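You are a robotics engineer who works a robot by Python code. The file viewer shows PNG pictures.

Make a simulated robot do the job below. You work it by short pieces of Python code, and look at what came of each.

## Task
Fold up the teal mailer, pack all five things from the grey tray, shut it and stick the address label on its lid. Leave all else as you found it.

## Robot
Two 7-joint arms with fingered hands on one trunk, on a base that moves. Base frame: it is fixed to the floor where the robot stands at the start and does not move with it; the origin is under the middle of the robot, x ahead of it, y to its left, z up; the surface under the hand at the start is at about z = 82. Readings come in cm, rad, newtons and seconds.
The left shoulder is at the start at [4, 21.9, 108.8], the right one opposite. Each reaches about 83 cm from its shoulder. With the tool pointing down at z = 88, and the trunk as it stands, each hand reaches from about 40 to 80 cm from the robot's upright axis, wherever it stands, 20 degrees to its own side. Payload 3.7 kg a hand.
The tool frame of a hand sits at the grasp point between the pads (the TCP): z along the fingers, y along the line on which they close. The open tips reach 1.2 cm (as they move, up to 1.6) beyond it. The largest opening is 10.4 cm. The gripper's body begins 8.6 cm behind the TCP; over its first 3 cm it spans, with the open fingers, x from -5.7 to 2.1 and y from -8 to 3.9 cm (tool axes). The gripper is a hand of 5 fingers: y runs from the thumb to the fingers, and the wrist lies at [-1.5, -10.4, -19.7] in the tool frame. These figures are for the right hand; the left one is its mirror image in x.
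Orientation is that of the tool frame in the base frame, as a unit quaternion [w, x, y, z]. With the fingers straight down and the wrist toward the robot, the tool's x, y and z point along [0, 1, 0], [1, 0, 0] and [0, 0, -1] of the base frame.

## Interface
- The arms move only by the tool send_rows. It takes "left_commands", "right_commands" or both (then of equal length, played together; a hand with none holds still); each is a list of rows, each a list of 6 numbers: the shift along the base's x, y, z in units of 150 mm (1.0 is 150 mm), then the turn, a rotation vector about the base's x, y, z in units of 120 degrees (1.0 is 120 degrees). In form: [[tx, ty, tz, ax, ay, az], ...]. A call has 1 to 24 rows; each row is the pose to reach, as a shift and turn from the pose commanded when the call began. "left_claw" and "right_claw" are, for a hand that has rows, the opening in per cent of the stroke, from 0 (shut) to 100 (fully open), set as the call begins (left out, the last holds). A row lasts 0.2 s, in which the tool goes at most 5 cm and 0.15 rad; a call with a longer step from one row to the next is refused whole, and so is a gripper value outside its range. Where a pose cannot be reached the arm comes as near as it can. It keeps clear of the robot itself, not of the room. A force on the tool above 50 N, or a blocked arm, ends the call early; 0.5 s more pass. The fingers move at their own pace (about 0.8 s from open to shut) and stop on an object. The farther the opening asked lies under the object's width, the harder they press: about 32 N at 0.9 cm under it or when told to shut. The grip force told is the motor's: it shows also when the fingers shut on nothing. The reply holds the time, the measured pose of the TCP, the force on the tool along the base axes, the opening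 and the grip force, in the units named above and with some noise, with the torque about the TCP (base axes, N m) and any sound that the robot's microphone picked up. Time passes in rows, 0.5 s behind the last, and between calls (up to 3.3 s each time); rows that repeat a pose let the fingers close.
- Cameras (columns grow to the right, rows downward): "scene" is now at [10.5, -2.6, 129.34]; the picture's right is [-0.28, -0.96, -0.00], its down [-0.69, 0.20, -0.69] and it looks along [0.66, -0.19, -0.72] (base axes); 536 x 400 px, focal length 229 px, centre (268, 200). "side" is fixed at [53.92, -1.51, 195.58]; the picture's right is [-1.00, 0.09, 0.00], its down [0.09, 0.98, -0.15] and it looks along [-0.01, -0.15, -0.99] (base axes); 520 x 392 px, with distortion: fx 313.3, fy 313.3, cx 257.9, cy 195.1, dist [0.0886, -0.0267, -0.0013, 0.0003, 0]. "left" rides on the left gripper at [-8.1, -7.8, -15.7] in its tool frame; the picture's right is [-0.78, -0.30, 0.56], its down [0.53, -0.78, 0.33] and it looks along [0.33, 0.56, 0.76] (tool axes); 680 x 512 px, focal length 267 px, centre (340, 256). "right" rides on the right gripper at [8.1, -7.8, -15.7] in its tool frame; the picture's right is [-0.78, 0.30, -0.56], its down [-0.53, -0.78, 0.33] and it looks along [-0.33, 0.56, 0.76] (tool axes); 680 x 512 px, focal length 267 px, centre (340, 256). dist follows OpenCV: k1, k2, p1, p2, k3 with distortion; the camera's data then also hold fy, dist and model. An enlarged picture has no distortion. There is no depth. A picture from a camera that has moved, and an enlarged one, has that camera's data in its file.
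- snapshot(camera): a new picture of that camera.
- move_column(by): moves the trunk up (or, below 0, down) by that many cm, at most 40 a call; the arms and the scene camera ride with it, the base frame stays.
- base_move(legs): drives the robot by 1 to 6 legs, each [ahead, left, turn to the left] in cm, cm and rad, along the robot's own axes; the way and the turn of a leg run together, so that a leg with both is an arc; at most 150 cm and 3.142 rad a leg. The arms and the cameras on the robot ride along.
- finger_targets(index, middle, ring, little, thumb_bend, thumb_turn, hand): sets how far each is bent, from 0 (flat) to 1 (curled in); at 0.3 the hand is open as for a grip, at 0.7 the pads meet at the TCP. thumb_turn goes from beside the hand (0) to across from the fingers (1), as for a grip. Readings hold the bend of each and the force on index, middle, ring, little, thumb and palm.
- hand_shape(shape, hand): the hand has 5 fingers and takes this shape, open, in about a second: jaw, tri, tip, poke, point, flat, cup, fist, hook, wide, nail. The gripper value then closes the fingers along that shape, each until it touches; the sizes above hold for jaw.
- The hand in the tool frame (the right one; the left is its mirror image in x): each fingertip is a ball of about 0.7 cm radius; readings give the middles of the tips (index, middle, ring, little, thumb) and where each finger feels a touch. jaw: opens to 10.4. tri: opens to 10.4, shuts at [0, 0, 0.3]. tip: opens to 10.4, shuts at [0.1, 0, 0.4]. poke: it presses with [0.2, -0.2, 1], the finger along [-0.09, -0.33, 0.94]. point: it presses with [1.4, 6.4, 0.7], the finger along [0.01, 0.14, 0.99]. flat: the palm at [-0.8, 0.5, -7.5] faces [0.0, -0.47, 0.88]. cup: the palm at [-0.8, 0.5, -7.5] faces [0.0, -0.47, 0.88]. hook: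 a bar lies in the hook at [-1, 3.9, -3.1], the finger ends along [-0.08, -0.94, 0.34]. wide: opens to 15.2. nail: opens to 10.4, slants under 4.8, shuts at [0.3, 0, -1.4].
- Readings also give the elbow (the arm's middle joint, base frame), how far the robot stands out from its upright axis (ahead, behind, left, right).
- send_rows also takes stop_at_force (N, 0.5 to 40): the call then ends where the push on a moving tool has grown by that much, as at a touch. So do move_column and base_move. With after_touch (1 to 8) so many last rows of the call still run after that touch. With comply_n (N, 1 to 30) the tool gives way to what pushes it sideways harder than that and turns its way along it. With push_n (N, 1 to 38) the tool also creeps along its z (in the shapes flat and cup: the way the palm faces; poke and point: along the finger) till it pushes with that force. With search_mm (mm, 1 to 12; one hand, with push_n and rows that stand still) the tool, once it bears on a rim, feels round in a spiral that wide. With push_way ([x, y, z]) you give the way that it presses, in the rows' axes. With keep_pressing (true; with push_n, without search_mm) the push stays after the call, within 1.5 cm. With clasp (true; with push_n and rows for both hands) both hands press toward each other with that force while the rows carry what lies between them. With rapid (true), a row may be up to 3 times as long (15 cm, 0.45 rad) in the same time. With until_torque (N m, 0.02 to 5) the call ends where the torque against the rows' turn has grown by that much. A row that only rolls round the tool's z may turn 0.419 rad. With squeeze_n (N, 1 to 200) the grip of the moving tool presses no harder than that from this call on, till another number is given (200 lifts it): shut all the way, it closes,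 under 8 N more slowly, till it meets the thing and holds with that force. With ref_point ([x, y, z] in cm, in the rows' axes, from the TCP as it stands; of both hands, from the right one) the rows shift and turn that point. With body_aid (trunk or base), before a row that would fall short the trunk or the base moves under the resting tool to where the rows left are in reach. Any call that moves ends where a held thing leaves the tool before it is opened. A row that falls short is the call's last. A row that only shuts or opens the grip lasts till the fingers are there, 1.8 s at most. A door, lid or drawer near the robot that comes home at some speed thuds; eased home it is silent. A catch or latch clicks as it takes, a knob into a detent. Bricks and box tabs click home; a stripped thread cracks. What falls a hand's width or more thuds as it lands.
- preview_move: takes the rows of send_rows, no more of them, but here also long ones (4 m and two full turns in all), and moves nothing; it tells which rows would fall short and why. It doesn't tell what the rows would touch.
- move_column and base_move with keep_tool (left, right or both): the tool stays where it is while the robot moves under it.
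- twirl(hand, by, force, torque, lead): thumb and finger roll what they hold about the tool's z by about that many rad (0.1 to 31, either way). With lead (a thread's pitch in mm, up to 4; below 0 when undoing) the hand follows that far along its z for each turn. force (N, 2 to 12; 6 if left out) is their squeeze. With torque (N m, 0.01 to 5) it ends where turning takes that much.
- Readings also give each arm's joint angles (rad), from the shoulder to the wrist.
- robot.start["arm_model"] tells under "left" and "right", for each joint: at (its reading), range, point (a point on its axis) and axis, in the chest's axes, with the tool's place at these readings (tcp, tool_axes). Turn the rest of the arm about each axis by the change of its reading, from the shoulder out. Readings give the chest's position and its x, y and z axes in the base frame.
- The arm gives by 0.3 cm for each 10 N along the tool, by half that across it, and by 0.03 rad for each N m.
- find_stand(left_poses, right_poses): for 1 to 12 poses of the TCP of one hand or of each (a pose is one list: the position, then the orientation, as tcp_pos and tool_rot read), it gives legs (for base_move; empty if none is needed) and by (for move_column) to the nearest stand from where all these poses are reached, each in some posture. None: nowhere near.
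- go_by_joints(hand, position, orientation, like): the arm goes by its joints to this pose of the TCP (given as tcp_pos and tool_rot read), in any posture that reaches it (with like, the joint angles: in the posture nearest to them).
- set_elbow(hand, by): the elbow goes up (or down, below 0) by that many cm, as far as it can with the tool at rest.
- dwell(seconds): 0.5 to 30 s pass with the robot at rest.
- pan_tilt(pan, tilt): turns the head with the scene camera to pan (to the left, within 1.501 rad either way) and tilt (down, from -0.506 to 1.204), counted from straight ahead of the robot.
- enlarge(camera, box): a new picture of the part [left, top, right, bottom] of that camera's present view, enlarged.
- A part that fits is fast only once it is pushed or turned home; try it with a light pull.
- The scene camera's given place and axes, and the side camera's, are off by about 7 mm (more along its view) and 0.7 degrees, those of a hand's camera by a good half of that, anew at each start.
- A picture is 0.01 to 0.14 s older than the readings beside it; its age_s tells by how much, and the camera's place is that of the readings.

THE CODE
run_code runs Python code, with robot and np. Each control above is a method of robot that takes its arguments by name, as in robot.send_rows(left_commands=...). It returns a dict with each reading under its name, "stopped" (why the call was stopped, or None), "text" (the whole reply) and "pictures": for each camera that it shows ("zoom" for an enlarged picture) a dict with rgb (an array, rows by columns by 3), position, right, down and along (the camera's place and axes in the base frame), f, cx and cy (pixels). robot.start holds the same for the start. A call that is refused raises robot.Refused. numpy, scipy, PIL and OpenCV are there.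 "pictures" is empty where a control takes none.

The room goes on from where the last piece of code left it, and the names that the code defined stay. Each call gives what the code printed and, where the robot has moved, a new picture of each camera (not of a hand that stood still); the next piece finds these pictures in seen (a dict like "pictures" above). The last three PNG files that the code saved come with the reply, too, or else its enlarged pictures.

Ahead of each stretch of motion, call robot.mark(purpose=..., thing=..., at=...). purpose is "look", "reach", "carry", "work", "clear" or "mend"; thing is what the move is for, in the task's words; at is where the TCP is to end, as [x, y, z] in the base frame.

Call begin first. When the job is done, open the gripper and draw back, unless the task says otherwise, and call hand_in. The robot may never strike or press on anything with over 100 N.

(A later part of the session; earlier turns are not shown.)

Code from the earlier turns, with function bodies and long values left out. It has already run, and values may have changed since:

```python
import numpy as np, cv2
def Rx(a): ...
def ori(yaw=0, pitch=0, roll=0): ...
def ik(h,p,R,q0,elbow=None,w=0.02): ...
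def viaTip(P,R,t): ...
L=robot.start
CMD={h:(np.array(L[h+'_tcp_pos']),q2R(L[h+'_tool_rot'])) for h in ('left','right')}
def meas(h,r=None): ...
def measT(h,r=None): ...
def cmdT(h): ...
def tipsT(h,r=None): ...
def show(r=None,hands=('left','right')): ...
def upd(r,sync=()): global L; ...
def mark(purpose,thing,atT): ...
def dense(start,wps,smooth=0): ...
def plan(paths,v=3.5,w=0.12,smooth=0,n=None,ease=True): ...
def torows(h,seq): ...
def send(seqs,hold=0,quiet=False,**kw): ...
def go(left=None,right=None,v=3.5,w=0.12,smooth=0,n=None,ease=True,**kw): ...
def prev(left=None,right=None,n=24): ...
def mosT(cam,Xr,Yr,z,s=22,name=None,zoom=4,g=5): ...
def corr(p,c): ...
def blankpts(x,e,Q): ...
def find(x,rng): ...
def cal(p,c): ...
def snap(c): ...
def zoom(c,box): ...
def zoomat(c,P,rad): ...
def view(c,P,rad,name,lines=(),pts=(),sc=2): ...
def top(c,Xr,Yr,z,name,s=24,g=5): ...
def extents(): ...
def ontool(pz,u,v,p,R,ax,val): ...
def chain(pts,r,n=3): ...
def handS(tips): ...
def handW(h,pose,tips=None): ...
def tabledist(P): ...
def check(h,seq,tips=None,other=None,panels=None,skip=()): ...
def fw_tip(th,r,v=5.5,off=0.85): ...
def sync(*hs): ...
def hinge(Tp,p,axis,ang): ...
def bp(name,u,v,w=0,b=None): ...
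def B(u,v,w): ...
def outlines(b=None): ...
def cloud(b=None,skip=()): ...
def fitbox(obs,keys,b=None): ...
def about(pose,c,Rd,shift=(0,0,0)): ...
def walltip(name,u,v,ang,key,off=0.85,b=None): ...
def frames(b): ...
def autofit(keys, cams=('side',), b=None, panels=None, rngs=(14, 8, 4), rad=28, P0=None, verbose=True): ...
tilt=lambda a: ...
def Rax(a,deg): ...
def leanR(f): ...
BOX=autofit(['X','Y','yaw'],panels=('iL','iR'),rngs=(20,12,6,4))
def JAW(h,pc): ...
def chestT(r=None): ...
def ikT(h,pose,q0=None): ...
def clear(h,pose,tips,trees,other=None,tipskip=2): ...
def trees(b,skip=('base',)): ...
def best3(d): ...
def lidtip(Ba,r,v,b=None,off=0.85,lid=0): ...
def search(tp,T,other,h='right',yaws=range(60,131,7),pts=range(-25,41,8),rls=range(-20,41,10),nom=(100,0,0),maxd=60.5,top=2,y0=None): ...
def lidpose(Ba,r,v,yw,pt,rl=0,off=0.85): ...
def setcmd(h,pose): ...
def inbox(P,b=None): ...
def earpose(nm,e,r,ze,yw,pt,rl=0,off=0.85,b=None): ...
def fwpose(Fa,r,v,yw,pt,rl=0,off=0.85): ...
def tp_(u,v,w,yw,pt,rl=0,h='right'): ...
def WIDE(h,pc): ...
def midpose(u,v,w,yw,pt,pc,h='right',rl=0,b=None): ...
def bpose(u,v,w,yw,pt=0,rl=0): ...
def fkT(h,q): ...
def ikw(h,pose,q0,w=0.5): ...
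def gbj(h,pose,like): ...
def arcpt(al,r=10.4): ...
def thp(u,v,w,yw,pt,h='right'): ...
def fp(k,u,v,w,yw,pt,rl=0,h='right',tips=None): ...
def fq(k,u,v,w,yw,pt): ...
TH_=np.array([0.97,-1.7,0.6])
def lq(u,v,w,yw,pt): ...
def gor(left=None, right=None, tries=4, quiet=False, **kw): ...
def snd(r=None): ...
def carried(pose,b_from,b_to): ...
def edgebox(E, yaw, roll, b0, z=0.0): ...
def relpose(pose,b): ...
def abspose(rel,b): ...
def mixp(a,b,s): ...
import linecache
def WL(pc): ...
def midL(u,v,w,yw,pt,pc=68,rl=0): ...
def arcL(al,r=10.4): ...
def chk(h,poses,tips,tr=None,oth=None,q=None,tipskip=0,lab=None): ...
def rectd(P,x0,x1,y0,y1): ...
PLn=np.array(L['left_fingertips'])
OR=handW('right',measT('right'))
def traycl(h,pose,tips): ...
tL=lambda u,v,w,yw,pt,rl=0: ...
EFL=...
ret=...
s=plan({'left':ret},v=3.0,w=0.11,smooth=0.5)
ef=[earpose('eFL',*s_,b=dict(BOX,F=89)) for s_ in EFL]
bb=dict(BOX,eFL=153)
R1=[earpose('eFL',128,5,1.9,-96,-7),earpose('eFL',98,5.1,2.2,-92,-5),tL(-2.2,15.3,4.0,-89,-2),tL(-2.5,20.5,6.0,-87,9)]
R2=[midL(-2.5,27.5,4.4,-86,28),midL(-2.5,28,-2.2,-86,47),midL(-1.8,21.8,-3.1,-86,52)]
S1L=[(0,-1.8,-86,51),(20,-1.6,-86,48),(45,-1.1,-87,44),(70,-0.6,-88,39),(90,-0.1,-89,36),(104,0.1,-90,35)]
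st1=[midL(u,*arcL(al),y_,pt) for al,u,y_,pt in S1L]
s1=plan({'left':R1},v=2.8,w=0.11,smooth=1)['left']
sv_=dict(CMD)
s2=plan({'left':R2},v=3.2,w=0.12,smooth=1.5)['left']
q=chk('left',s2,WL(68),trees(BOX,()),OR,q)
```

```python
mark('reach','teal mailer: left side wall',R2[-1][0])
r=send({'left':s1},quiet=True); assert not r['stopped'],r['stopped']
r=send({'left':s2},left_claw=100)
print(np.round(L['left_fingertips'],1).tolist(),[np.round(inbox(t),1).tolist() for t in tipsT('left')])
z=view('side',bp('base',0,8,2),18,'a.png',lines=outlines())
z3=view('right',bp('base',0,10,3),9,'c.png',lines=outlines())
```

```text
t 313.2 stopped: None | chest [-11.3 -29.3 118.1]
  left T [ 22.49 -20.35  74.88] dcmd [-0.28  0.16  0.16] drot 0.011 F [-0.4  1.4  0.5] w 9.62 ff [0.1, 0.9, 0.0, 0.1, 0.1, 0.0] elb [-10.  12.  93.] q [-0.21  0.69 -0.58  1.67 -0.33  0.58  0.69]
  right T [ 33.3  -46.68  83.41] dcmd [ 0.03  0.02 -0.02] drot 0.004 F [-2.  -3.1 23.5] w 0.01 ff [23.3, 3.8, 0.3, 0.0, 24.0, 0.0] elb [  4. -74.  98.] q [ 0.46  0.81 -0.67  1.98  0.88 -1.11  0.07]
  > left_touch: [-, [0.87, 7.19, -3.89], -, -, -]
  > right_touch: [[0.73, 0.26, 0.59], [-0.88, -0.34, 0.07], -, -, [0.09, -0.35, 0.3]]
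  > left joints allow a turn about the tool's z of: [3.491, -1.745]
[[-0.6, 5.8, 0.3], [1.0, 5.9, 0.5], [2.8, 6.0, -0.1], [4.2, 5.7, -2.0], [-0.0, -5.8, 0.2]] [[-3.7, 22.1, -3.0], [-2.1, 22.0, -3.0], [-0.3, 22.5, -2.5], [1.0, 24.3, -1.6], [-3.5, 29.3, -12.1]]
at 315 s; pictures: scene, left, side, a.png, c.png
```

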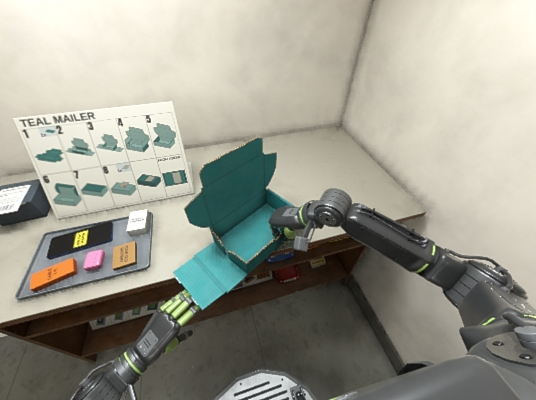

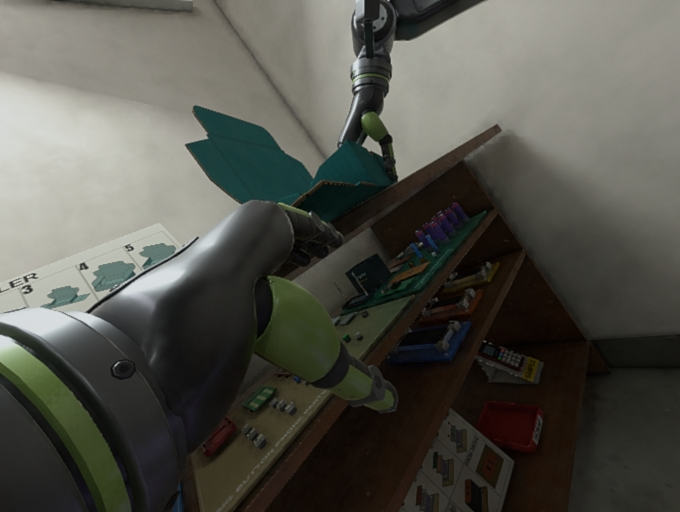

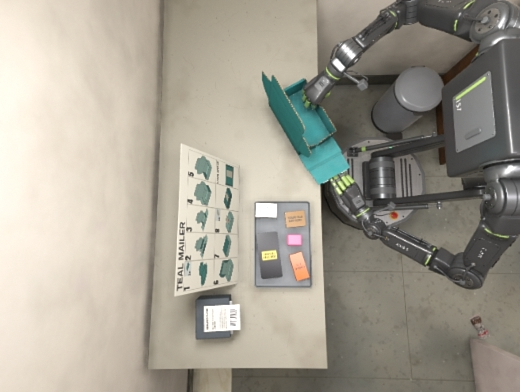

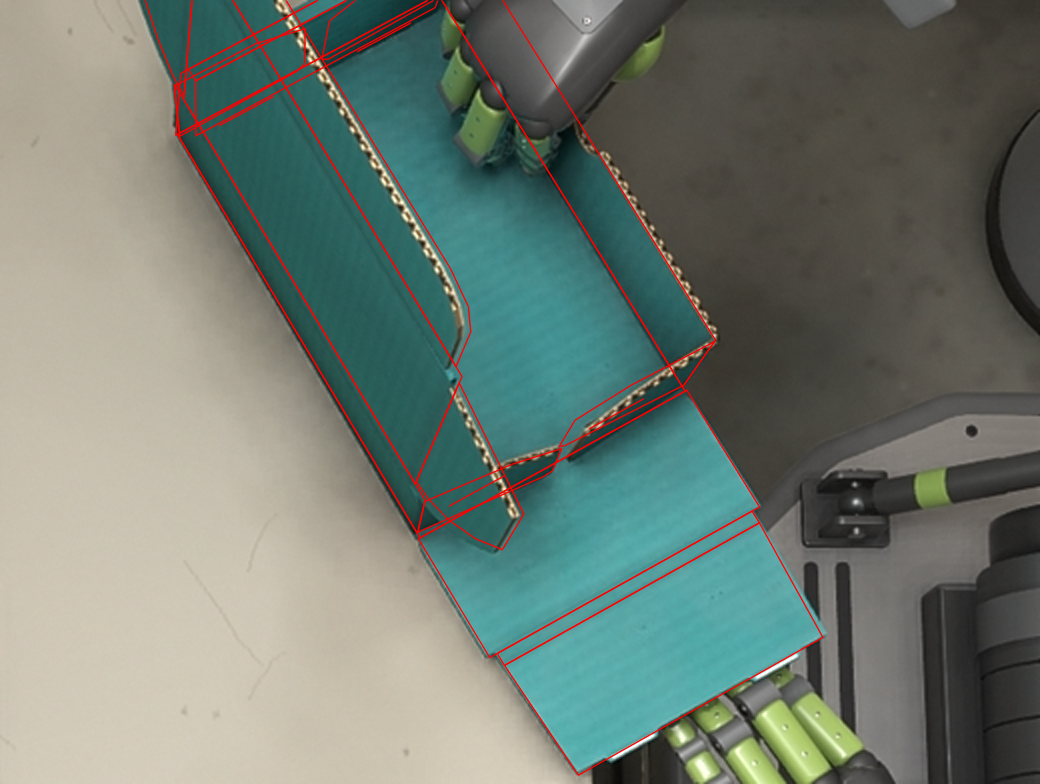

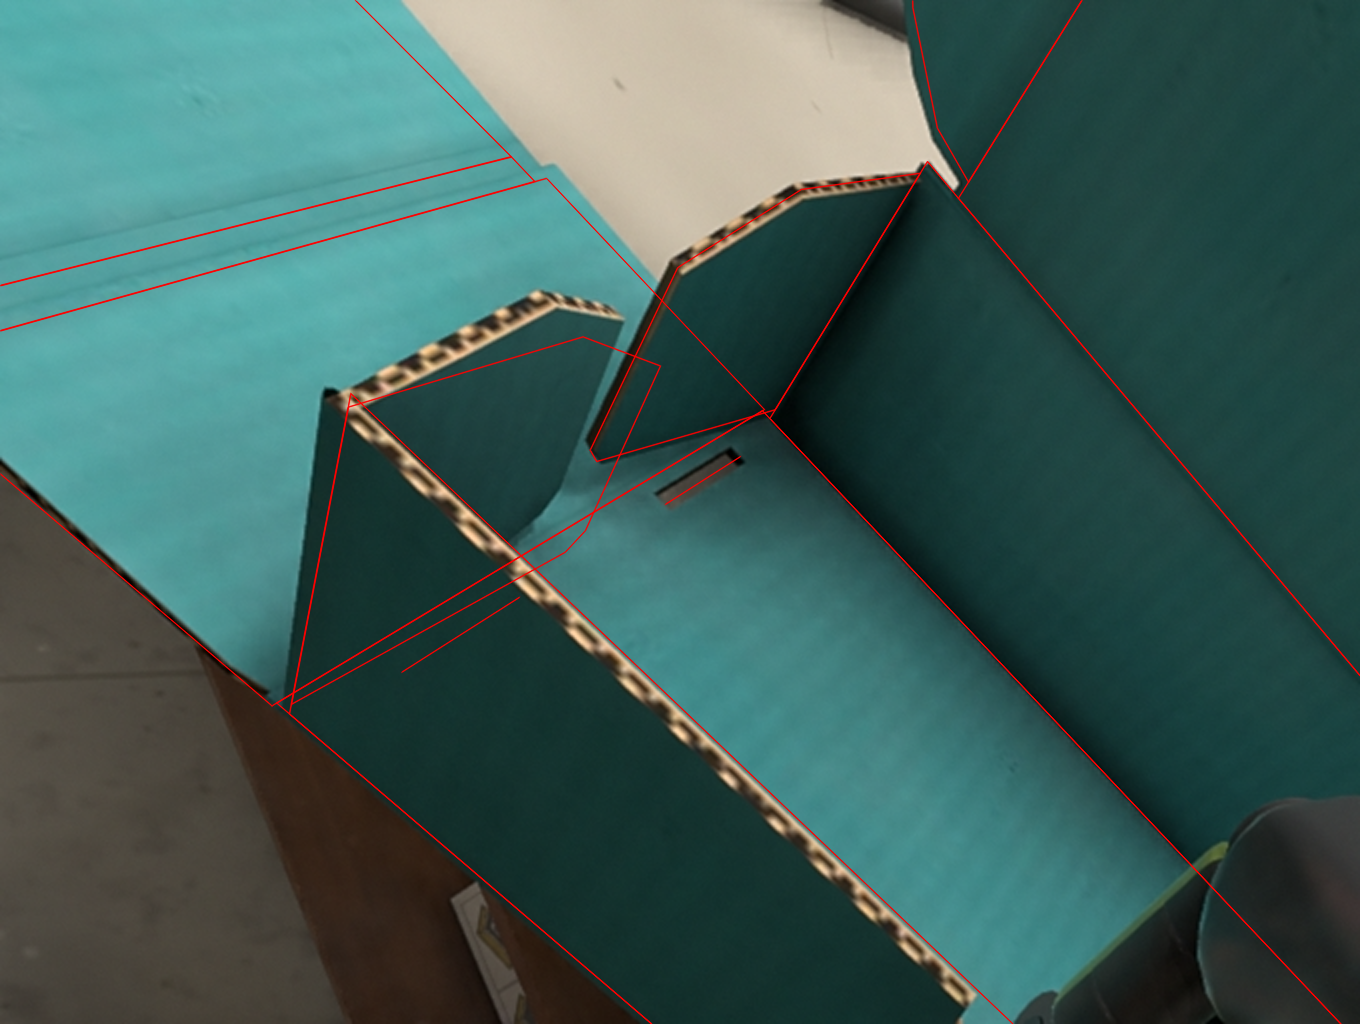

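```python
BOX.update(eFL=86,F=88.5)
q=None
for (al,*_),p in zip(S1L,st1):
    q,e,pts,mg=ikT('left',p,q); sL_=min(al+6,90); ex=max(0,al+6-90)*1.3
    c=clear('left',p,WL(68),trees(dict(BOX,sL=sL_,tL=ex,iL=ex*0.8),()),OR,tipskip=0); print(al,best3(c),'table %.1f'%c['table'],'%.2f %.2f'%(e,mg))
s=plan({'left':st1},v=2.2,w=0.09,smooth=1)
r=robot.preview_move(left_commands=torows('left',s['left'])); assert r['text'].startswith('every row'),r['text']
mark('work','teal mailer: raise the left side wall',st1[-1][0])
send(s)
print([inbox(t).round(1).tolist() for t in tipsT('left')])
b=dict(BOX,sL=90,tL=25,iL=18,eFL=90,eBL=90)
z=view('right',bp('base',0,11,5),10,'a.png',lines=outlines(b))
z2=view('scene',bp('base',0,8,4),16,'b.png',lines=outlines(b))
z3=view('left',bp('base',0,11,5),12,'c.png',lines=outlines(b))
```

```text
0 iL -0.7, tL 2.6, table 3.2 table 3.2 0.00 0.71
20 iL -0.4, tL 2.7, sL 3.3 table 4.6 0.00 0.54
45 iL 0.3, tL 2.7, sL 3.3 table 7.3 0.00 0.40
70 iL 0.3, tL 2.7, sL 3.3 table 6.4 0.00 0.35
90 iL 0.2, tL 2.6, sL 3.2 table 5.1 0.00 0.39
104 iL 0.0, tL 3.0, dL 3.3 table 3.9 0.00 0.46
t 319.7 stopped: None | chest [-11.2 -29.2 118.1]
  left T [ 30.42 -29.48  89.54] dcmd [-0.1   0.23  0.29] drot 0.012 F [-1.1  1.   0. ] w 9.86 ff [0.0, 2.4, 0.0, 0.1, 0.0, 0.0] elb [ 12.  15. 106.] q [ 1.    0.86 -1.57  2.08 -0.03 -0.25  1.11]
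  right T [ 33.23 -46.67  83.51] dcmd [-0.04  0.04  0.08] drot 0.006 F [-2.9 -2.7 23.9] w 0.01 ff [25.2, 3.6, 0.2, 0.0, 24.3, 0.0] elb [  4. -73.  98.] q [ 0.46  0.81 -0.67  1.98  0.88 -1.11  0.07]
  > left_touch: [-, [0.68, 6.07, 1.17], -, -, -]
  > right_touch: [[0.83, 0.3, 0.65], [-0.94, -0.25, 0.09], -, -, [0.05, -0.44, 0.24]]
  > left joints allow a turn about the tool's z of: [4.887, -2.094]
[[-1.6, 9.1, 10.4], [0.0, 9.0, 10.3], [1.8, 9.2, 10.9], [3.2, 10.6, 12.2], [-1.0, 18.7, 3.8]]
at 320 s; pictures: scene, left, side, a.png, b.png, c.png
```

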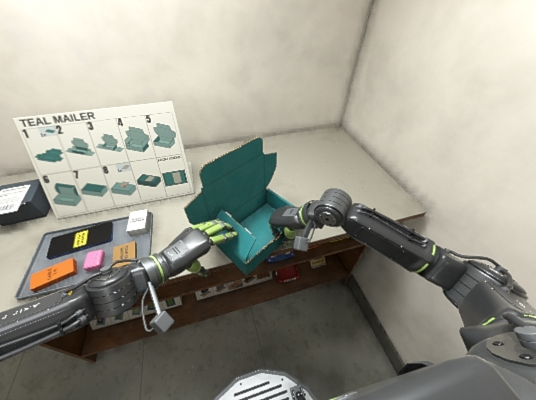

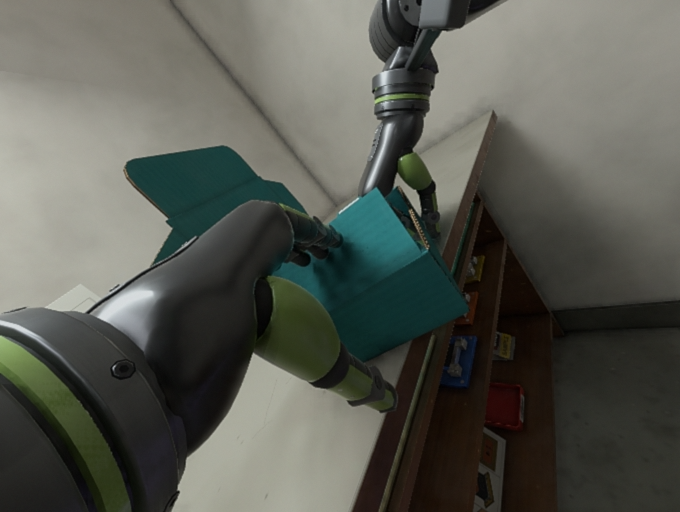

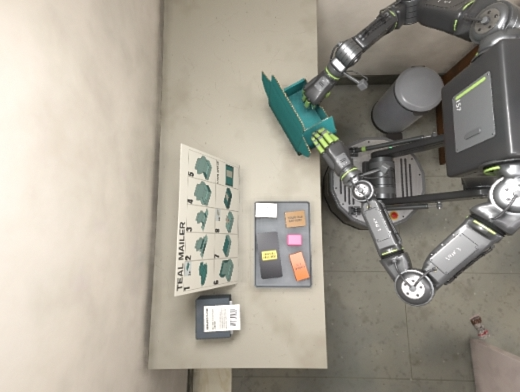

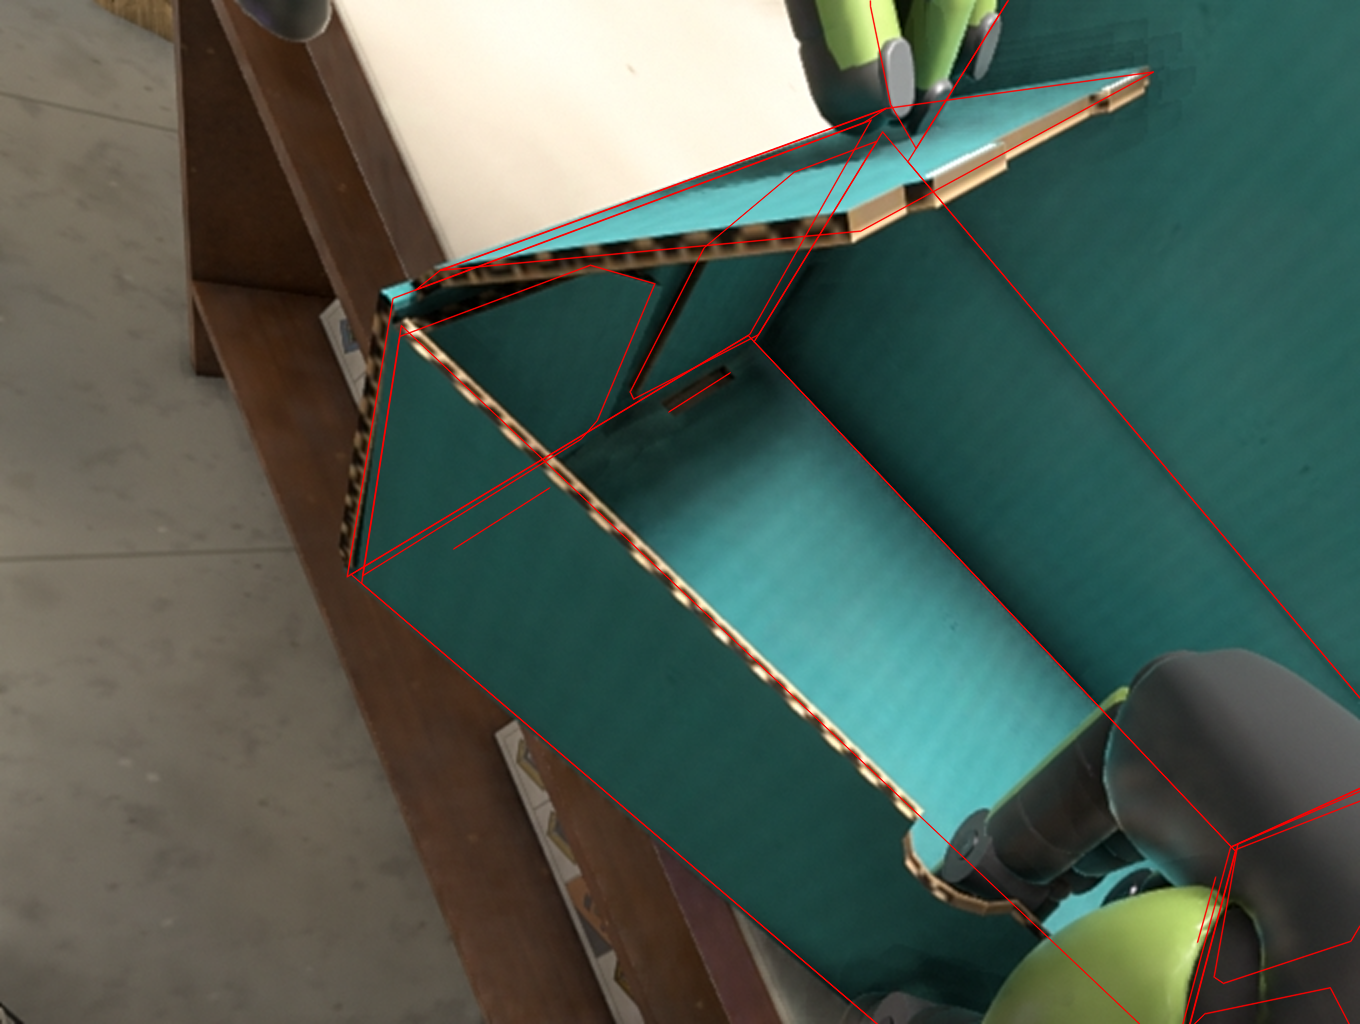

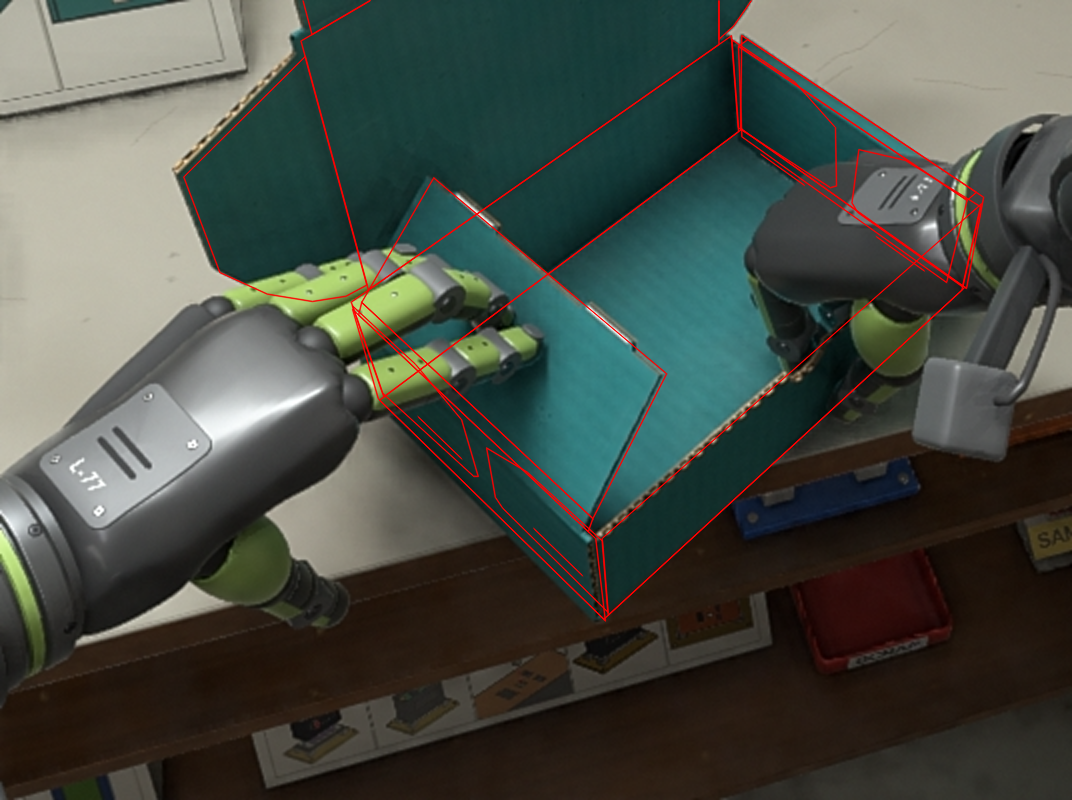

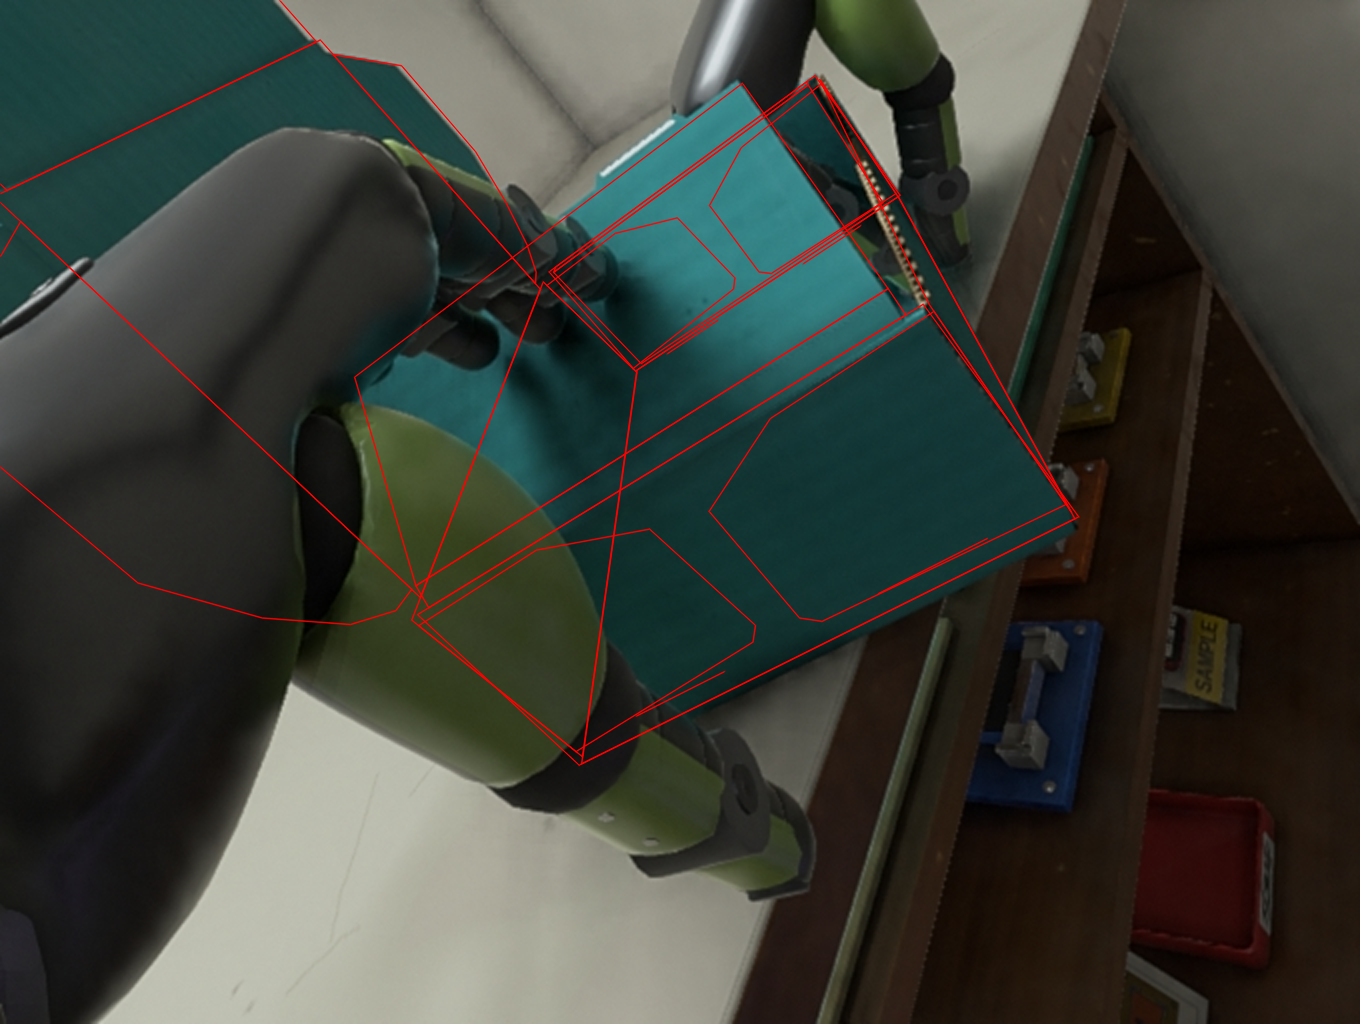

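```python
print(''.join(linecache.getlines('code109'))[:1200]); print(TH_)
mark('work','teal mailer: roll the left inner wall over the ears',measT('left')[0])
upd(robot.finger_targets(index=0.34,middle=0.34,ring=0.34,little=0.34,thumb_bend=0.7,hand='left'))
show(hands=('left',)); TLn=np.array(L['left_fingertips']); print(TLn.round(2).tolist(),L['left_bend'])
print([inbox(t).round(1).tolist() for t in tipsT('left')])
```

```text
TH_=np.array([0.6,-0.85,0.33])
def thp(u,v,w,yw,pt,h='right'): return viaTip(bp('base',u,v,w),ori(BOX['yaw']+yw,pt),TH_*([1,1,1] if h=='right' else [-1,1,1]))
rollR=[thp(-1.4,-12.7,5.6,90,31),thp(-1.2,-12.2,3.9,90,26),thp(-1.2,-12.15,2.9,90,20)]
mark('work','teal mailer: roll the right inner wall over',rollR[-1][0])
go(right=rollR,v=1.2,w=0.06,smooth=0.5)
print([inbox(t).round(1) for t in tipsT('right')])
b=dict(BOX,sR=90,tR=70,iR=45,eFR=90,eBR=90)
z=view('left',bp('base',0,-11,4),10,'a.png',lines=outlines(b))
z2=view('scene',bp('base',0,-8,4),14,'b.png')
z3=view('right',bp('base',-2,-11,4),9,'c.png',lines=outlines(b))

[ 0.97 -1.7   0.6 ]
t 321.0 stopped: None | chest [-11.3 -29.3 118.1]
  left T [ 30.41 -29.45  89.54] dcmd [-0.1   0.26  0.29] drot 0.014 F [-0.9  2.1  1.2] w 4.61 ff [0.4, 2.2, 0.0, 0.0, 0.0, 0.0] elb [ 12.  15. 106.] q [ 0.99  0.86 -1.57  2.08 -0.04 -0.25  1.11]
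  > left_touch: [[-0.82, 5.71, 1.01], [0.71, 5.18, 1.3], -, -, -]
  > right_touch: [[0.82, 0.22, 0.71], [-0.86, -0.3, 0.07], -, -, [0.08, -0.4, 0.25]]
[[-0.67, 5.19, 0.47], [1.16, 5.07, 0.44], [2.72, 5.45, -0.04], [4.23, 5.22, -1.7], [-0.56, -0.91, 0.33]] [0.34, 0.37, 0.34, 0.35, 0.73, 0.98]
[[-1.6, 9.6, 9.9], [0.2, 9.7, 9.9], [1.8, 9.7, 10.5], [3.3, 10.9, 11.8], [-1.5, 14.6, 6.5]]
at 321 s; pictures: scene, left, side
```

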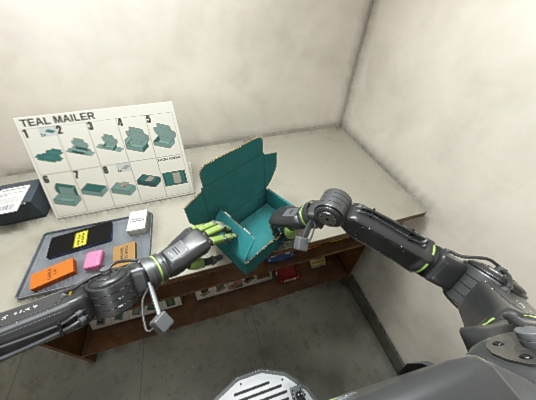

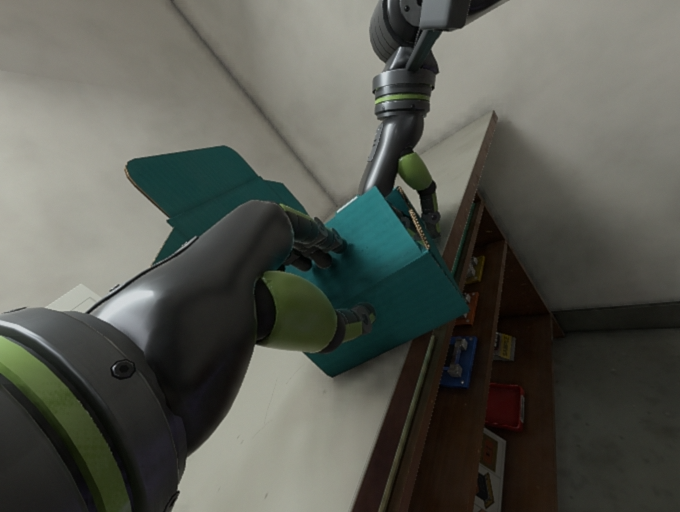

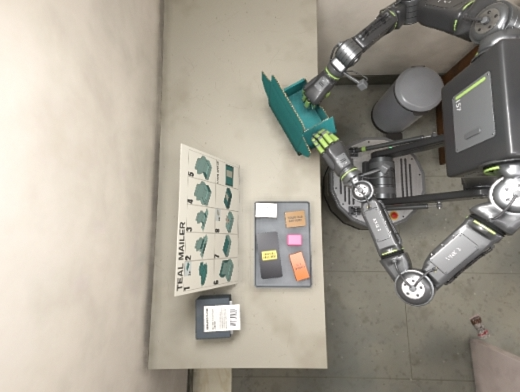

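```python
TH_=TLn[4]*[-1,1,1]
rollL=[thp(-1.4,12.8,5.4,-90,31,'left'),thp(-1.2,12.3,3.7,-90,26,'left'),thp(-1.2,12.25,2.7,-90,20,'left'),thp(-1.2,12.25,2.2,-90,14,'left')]
for p in rollL: print([inbox(p[0]+p[1]@t).round(1).tolist() for t in TLn[[1,4]]],best3(clear('left',p,TLn,trees(dict(BOX,sL=90,tL=50,iL=90),('iL','tL')),OR,tipskip=0)),np.round(ikT('left',p)[1:4:2],2))
go(left=rollL,v=1.2,w=0.06,smooth=0.5)
print([inbox(t).round(1).tolist() for t in tipsT('left')])
b=dict(BOX,sL=90,tL=62,iL=68,eFL=90,eBL=90)
z=view('right',bp('base',0,11,4),8,'a.png',lines=outlines(b))
z2=view('scene',bp('base',0,8,4),12,'b.png')
```

```text
[[0.3, 7.6, 8.4], [-1.4, 12.8, 5.4]] eFL 0.6, sL 0.8, eBL 1.8 [0.  0.5]
[[0.5, 6.9, 6.2], [-1.2, 12.3, 3.7]] eFL 0.1, sL 0.3, eBL 1.3 [0.   0.55]
[[0.5, 6.6, 4.6], [-1.2, 12.3, 2.7]] eFL 0.0, sL 0.2, eBL 1.2 [0.   0.58]
[[0.5, 6.4, 3.5], [-1.2, 12.3, 2.2]] eFL 0.0, sL 0.2, eBL 1.2 [0.   0.61]
t 323.1 stopped: None | chest [-11.3 -29.3 118. ]
  left T [ 31.95 -31.69  85.13] dcmd [-0.05 -0.09  0.17] drot 0.010 F [ 0.2 -0.1  2.4] w 4.94 ff [0.2, 1.8, 0.0, 0.0, 0.0, 0.0] elb [ 21.   8. 114.] q [ 1.46  0.58 -2.01  1.92  0.46 -0.41  1.02]
  right T [ 33.24 -46.67  83.51] dcmd [-0.03  0.04  0.08] drot 0.007 F [-3.1 -2.1 25.5] w 0.01 ff [25.9, 3.4, 0.1, 0.0, 24.3, 0.0] elb [  4. -73.  98.] q [ 0.46  0.81 -0.67  1.99  0.88 -1.1   0.07]
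  > left_touch: [-, [1.17, 5.24, 0.89], -, -, -]
  > right_touch: [[0.82, 0.18, 0.68], [-0.89, -0.37, 0.13], -, -, [0.15, -0.42, 0.34]]
  > left joints allow a turn about the tool's z of: [3.316, -2.618]
[[-1.2, 5.9, 4.0], [0.5, 5.8, 3.8], [2.0, 6.1, 4.3], [3.5, 6.6, 6.0], [-1.3, 12.1, 2.4]]
at 323 s; pictures: scene, left, side, a.png, b.png
```

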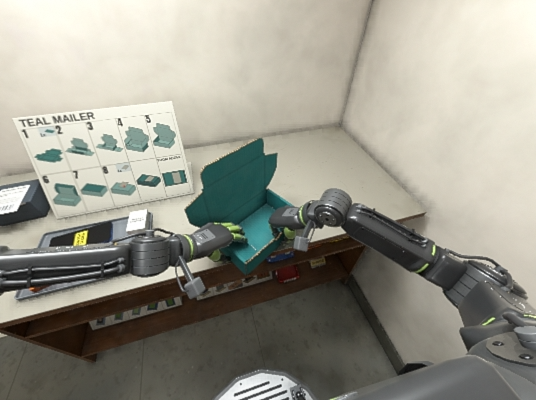

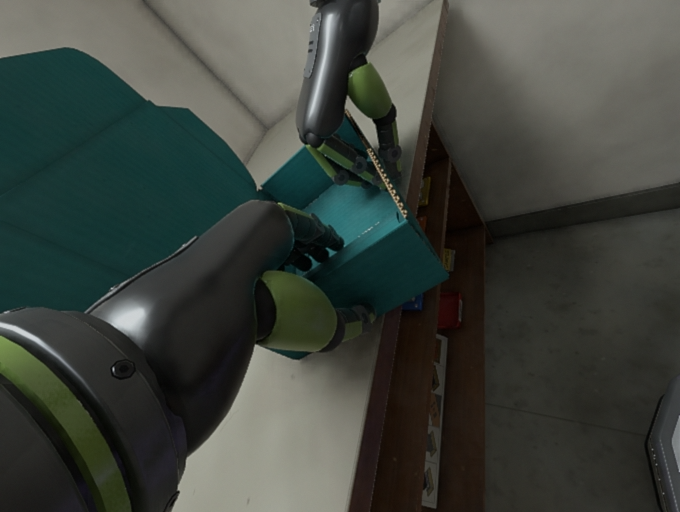

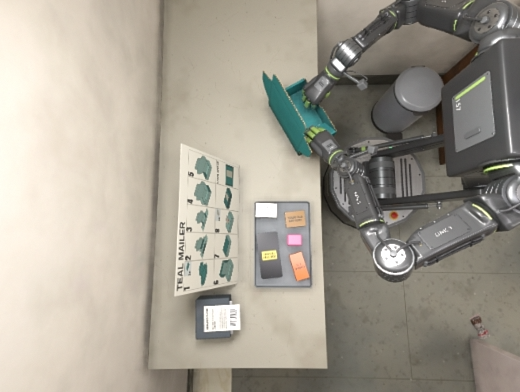

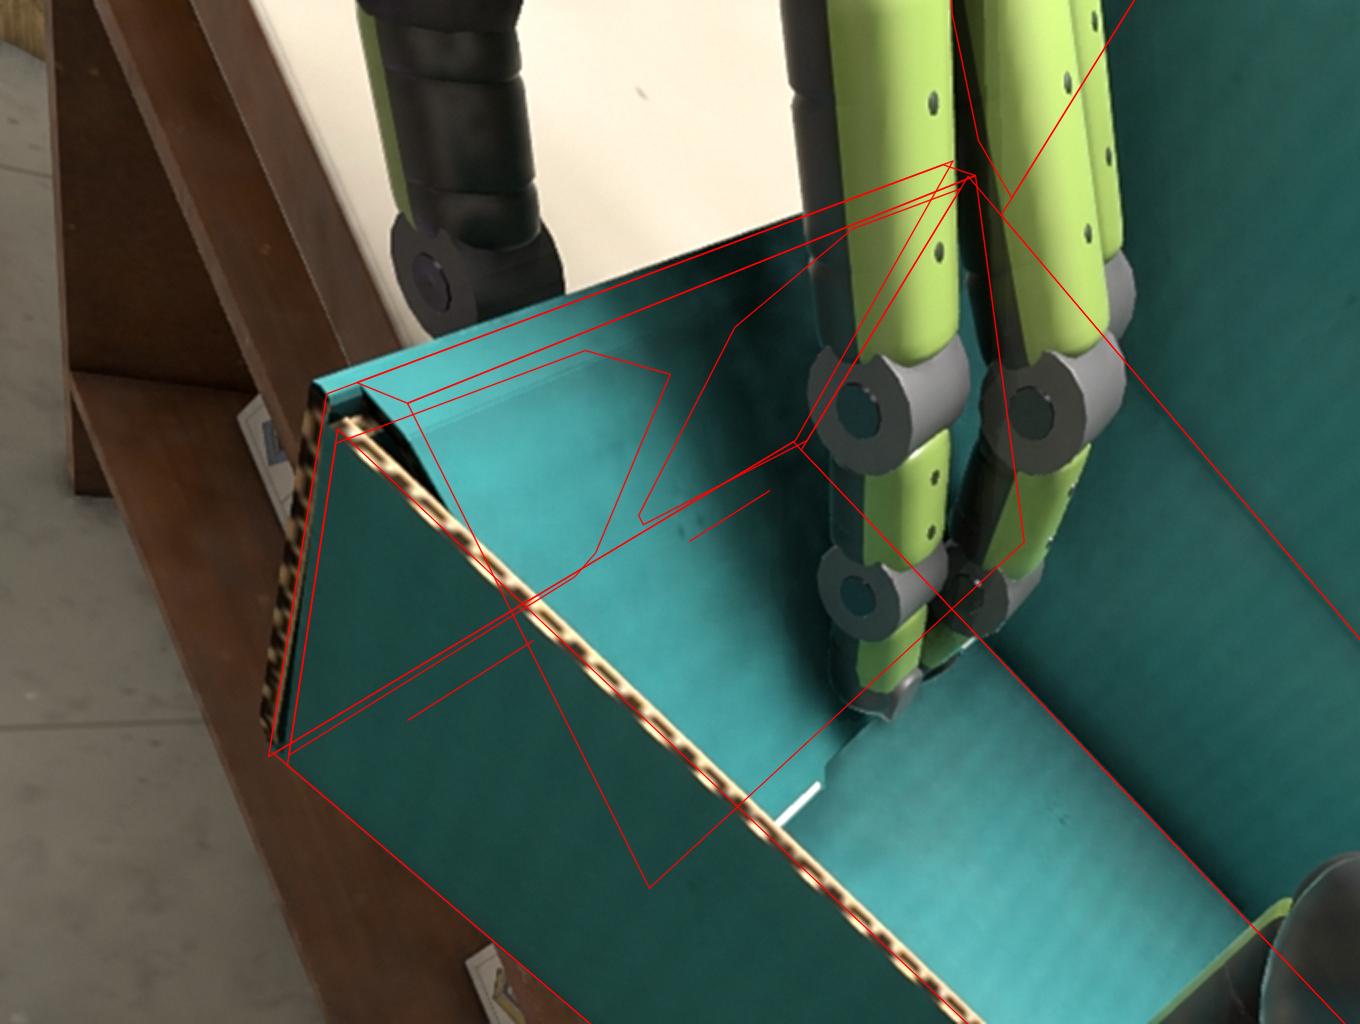

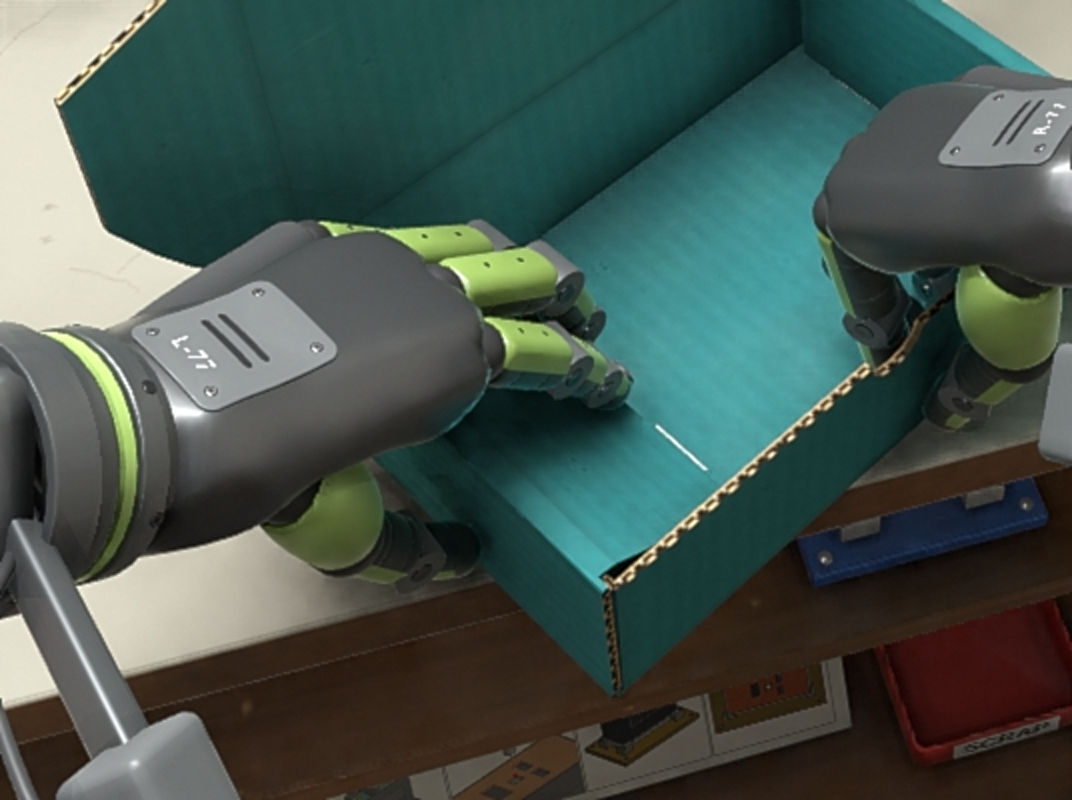

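```python
upd(robot.finger_targets(index=0.63,middle=0.64,ring=0.58,little=0.5,hand='left')); show(); print(snd())
print([inbox(t).round(2).tolist() for t in tipsT('left')],L['left_bend'])
z=view('right',bp('base',0,10,3),7,'a.png')
z2=view('scene',bp('base',0,8,4),12,'b.png')
```

```text
t 324.4 stopped: None | chest [-11.  -29.3 118.1]
  left T [ 32.1  -31.58  84.99] dcmd [0.1  0.02 0.03] drot 0.008 F [ 3.  -3.   1.4] w 2.07 ff [1.1, 0.0, 4.3, 0.0, 1.5, 0.1] elb [ 21.   8. 114.] q [ 1.46  0.57 -2.01  1.92  0.47 -0.41  1.02]
  right T [ 33.27 -46.65  83.51] dcmd [0.   0.06 0.08] drot 0.007 F [-3.1 -0.9 24.5] w 0.01 ff [26.6, 3.9, 0.6, 0.1, 23.8, 0.0] elb [  4. -73.  98.] q [ 0.46  0.81 -0.67  1.99  0.88 -1.1   0.07]
  > left_touch: [[-0.88, 2.05, 0.77], -, [2.54, 1.9, 0.0], -, [-0.46, -0.28, 0.41]]
  > right_touch: [[0.76, 0.17, 0.62], [-0.88, -0.27, 0.17], [-2.66, -0.53, -0.1], -, [0.1, -0.38, 0.29]]
[]
[[-1.47, 8.73, 2.74], [0.53, 7.28, 3.28], [2.05, 9.17, 3.44], [3.94, 7.25, 5.18], [-1.09, 12.21, 2.19]] [0.52, 0.44, 0.58, 0.42, 0.69, 0.99]
at 324 s; pictures: scene, left, side, a.png, b.png
```

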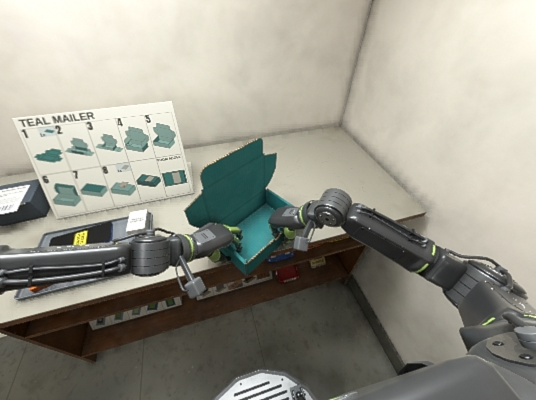

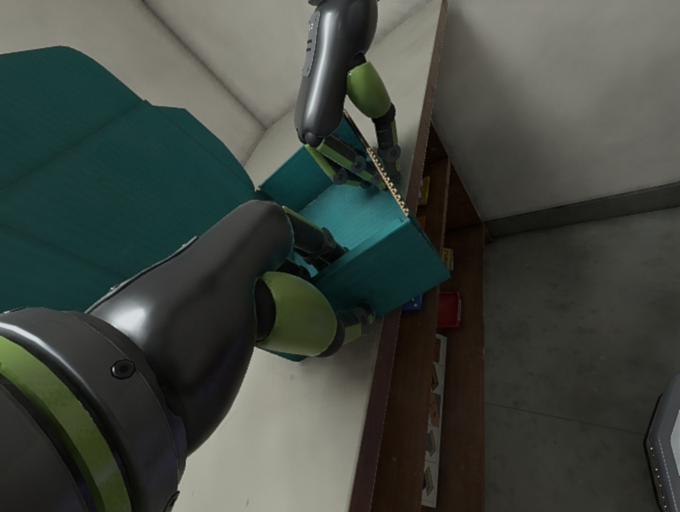

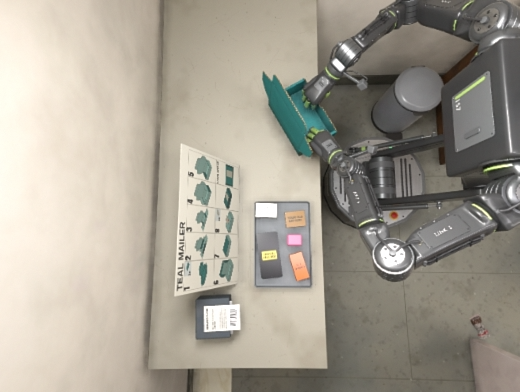

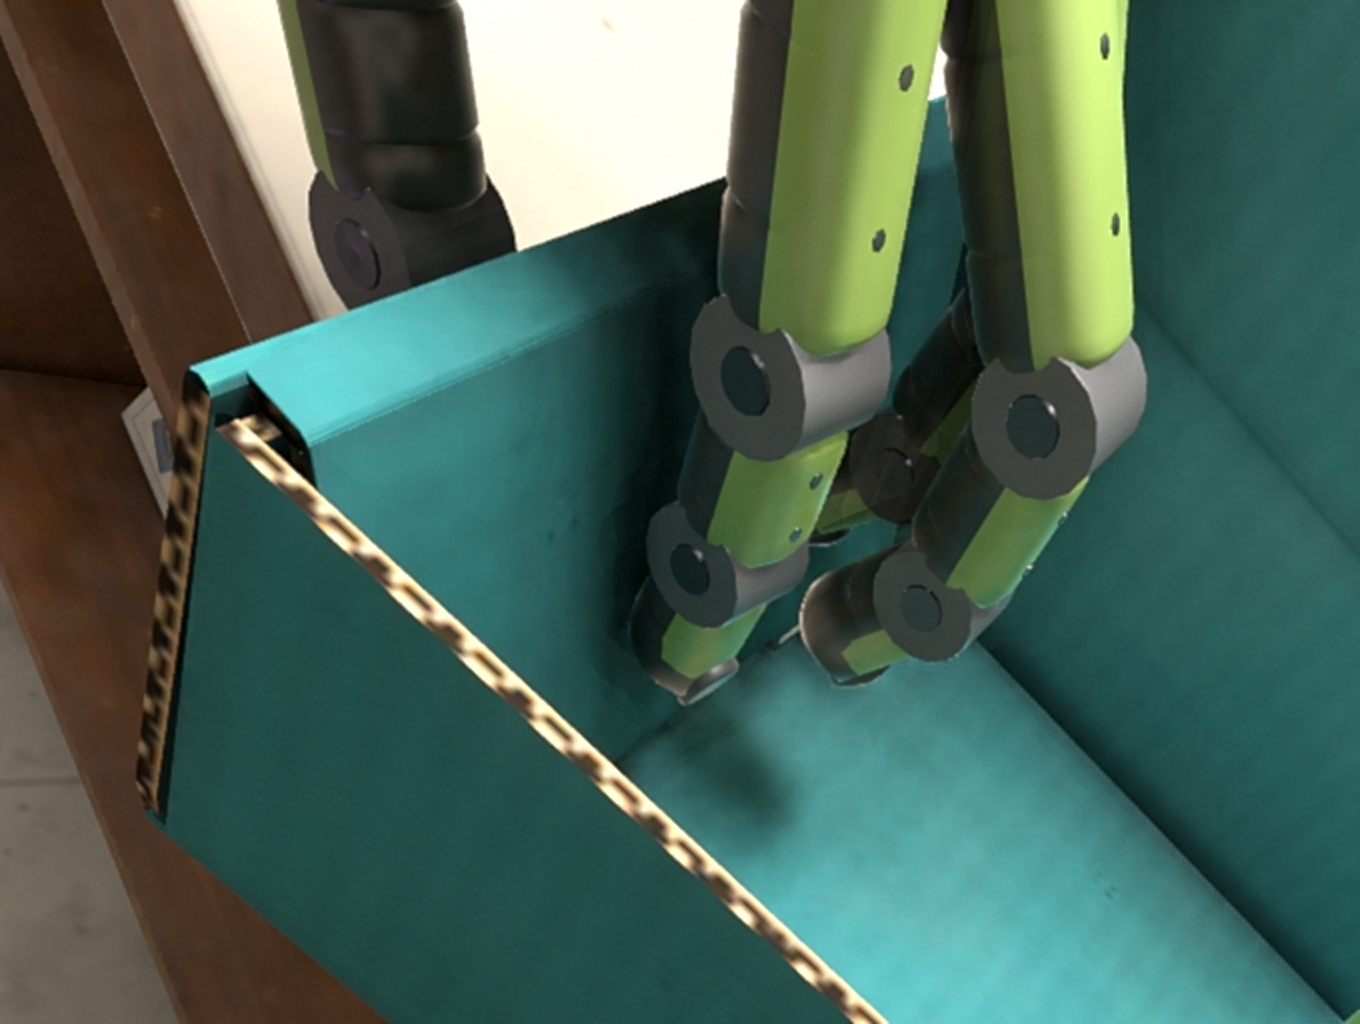

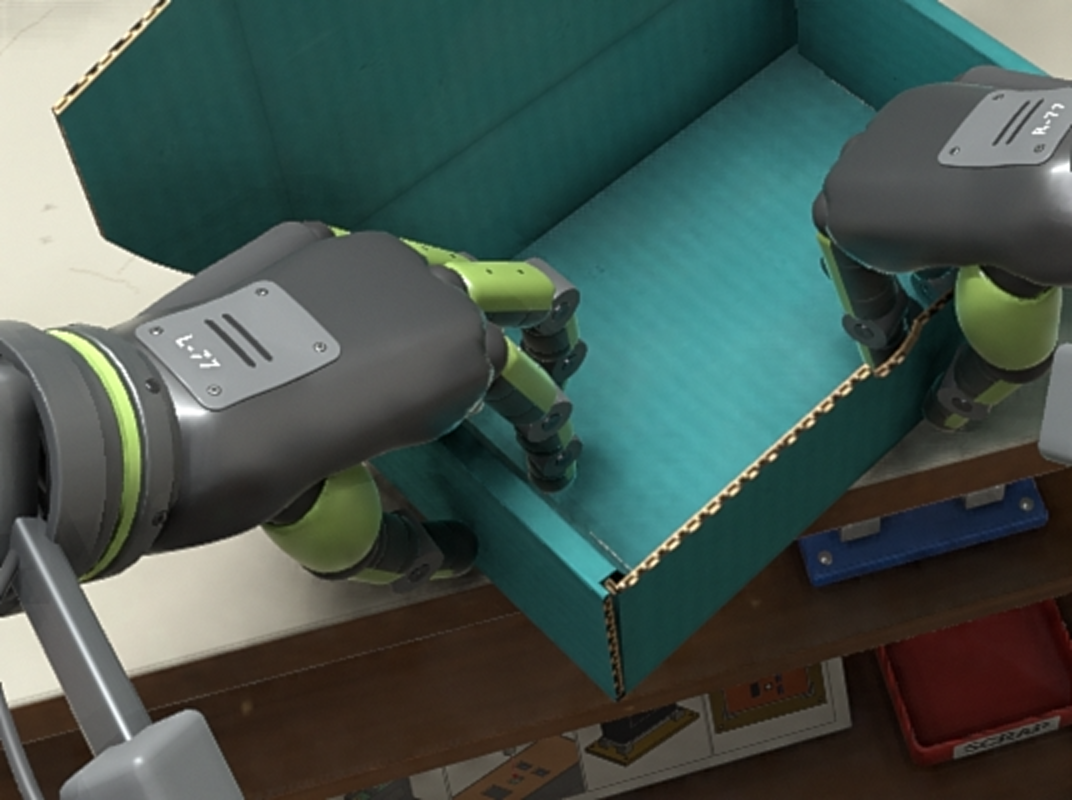

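```python
upd(robot.finger_targets(index=0.68,middle=0.68,ring=0.64,little=0.5,hand='left')); show(); print(snd())
print([inbox(t).round(2).tolist() for t in tipsT('left')],L['left_bend'])
z=view('right',bp('base',0,10,3),7,'a.png')
z2=view('scene',bp('base',0,8,4),12,'b.png')
```

```text
t 325.7 stopped: None | chest [-11.3 -29.4 118.2]
  left T [ 32.01 -31.89  85.19] dcmd [ 0.01 -0.29  0.23] drot 0.011 F [ 2.1 -6.9  2.2] w 1.83 ff [4.8, 4.2, 2.9, 0.2, 5.5, 0.1] elb [ 21.   8. 114.] q [ 1.46  0.57 -2.01  1.92  0.47 -0.41  1.02]
  right T [ 33.38 -46.63  83.42] dcmd [ 0.11  0.08 -0.01] drot 0.008 F [-3.1  1.1 26.1] w 0.01 ff [27.1, 4.1, 0.6, 0.1, 23.4, 0.0] elb [  4. -74.  99.] q [ 0.46  0.81 -0.67  1.98  0.88 -1.1   0.07]
  > left_touch: [[-0.66, 1.65, 0.66], [1.04, 1.72, 0.7], [2.81, 1.6, 0.2], -, [0.0, -0.52, 0.53]]
  > right_touch: [[0.8, 0.23, 0.74], [-0.87, -0.24, 0.11], [-2.6, -0.65, -0.07], -, [0.09, -0.43, 0.33]]
[]
[[-1.5, 8.88, 2.93], [0.36, 8.85, 2.91], [2.04, 9.1, 3.44], [3.43, 7.97, 4.98], [-0.66, 12.18, 2.36]] [0.56, 0.57, 0.59, 0.5, 0.69, 1.0]
at 326 s; pictures: scene, side, a.png, b.png
```

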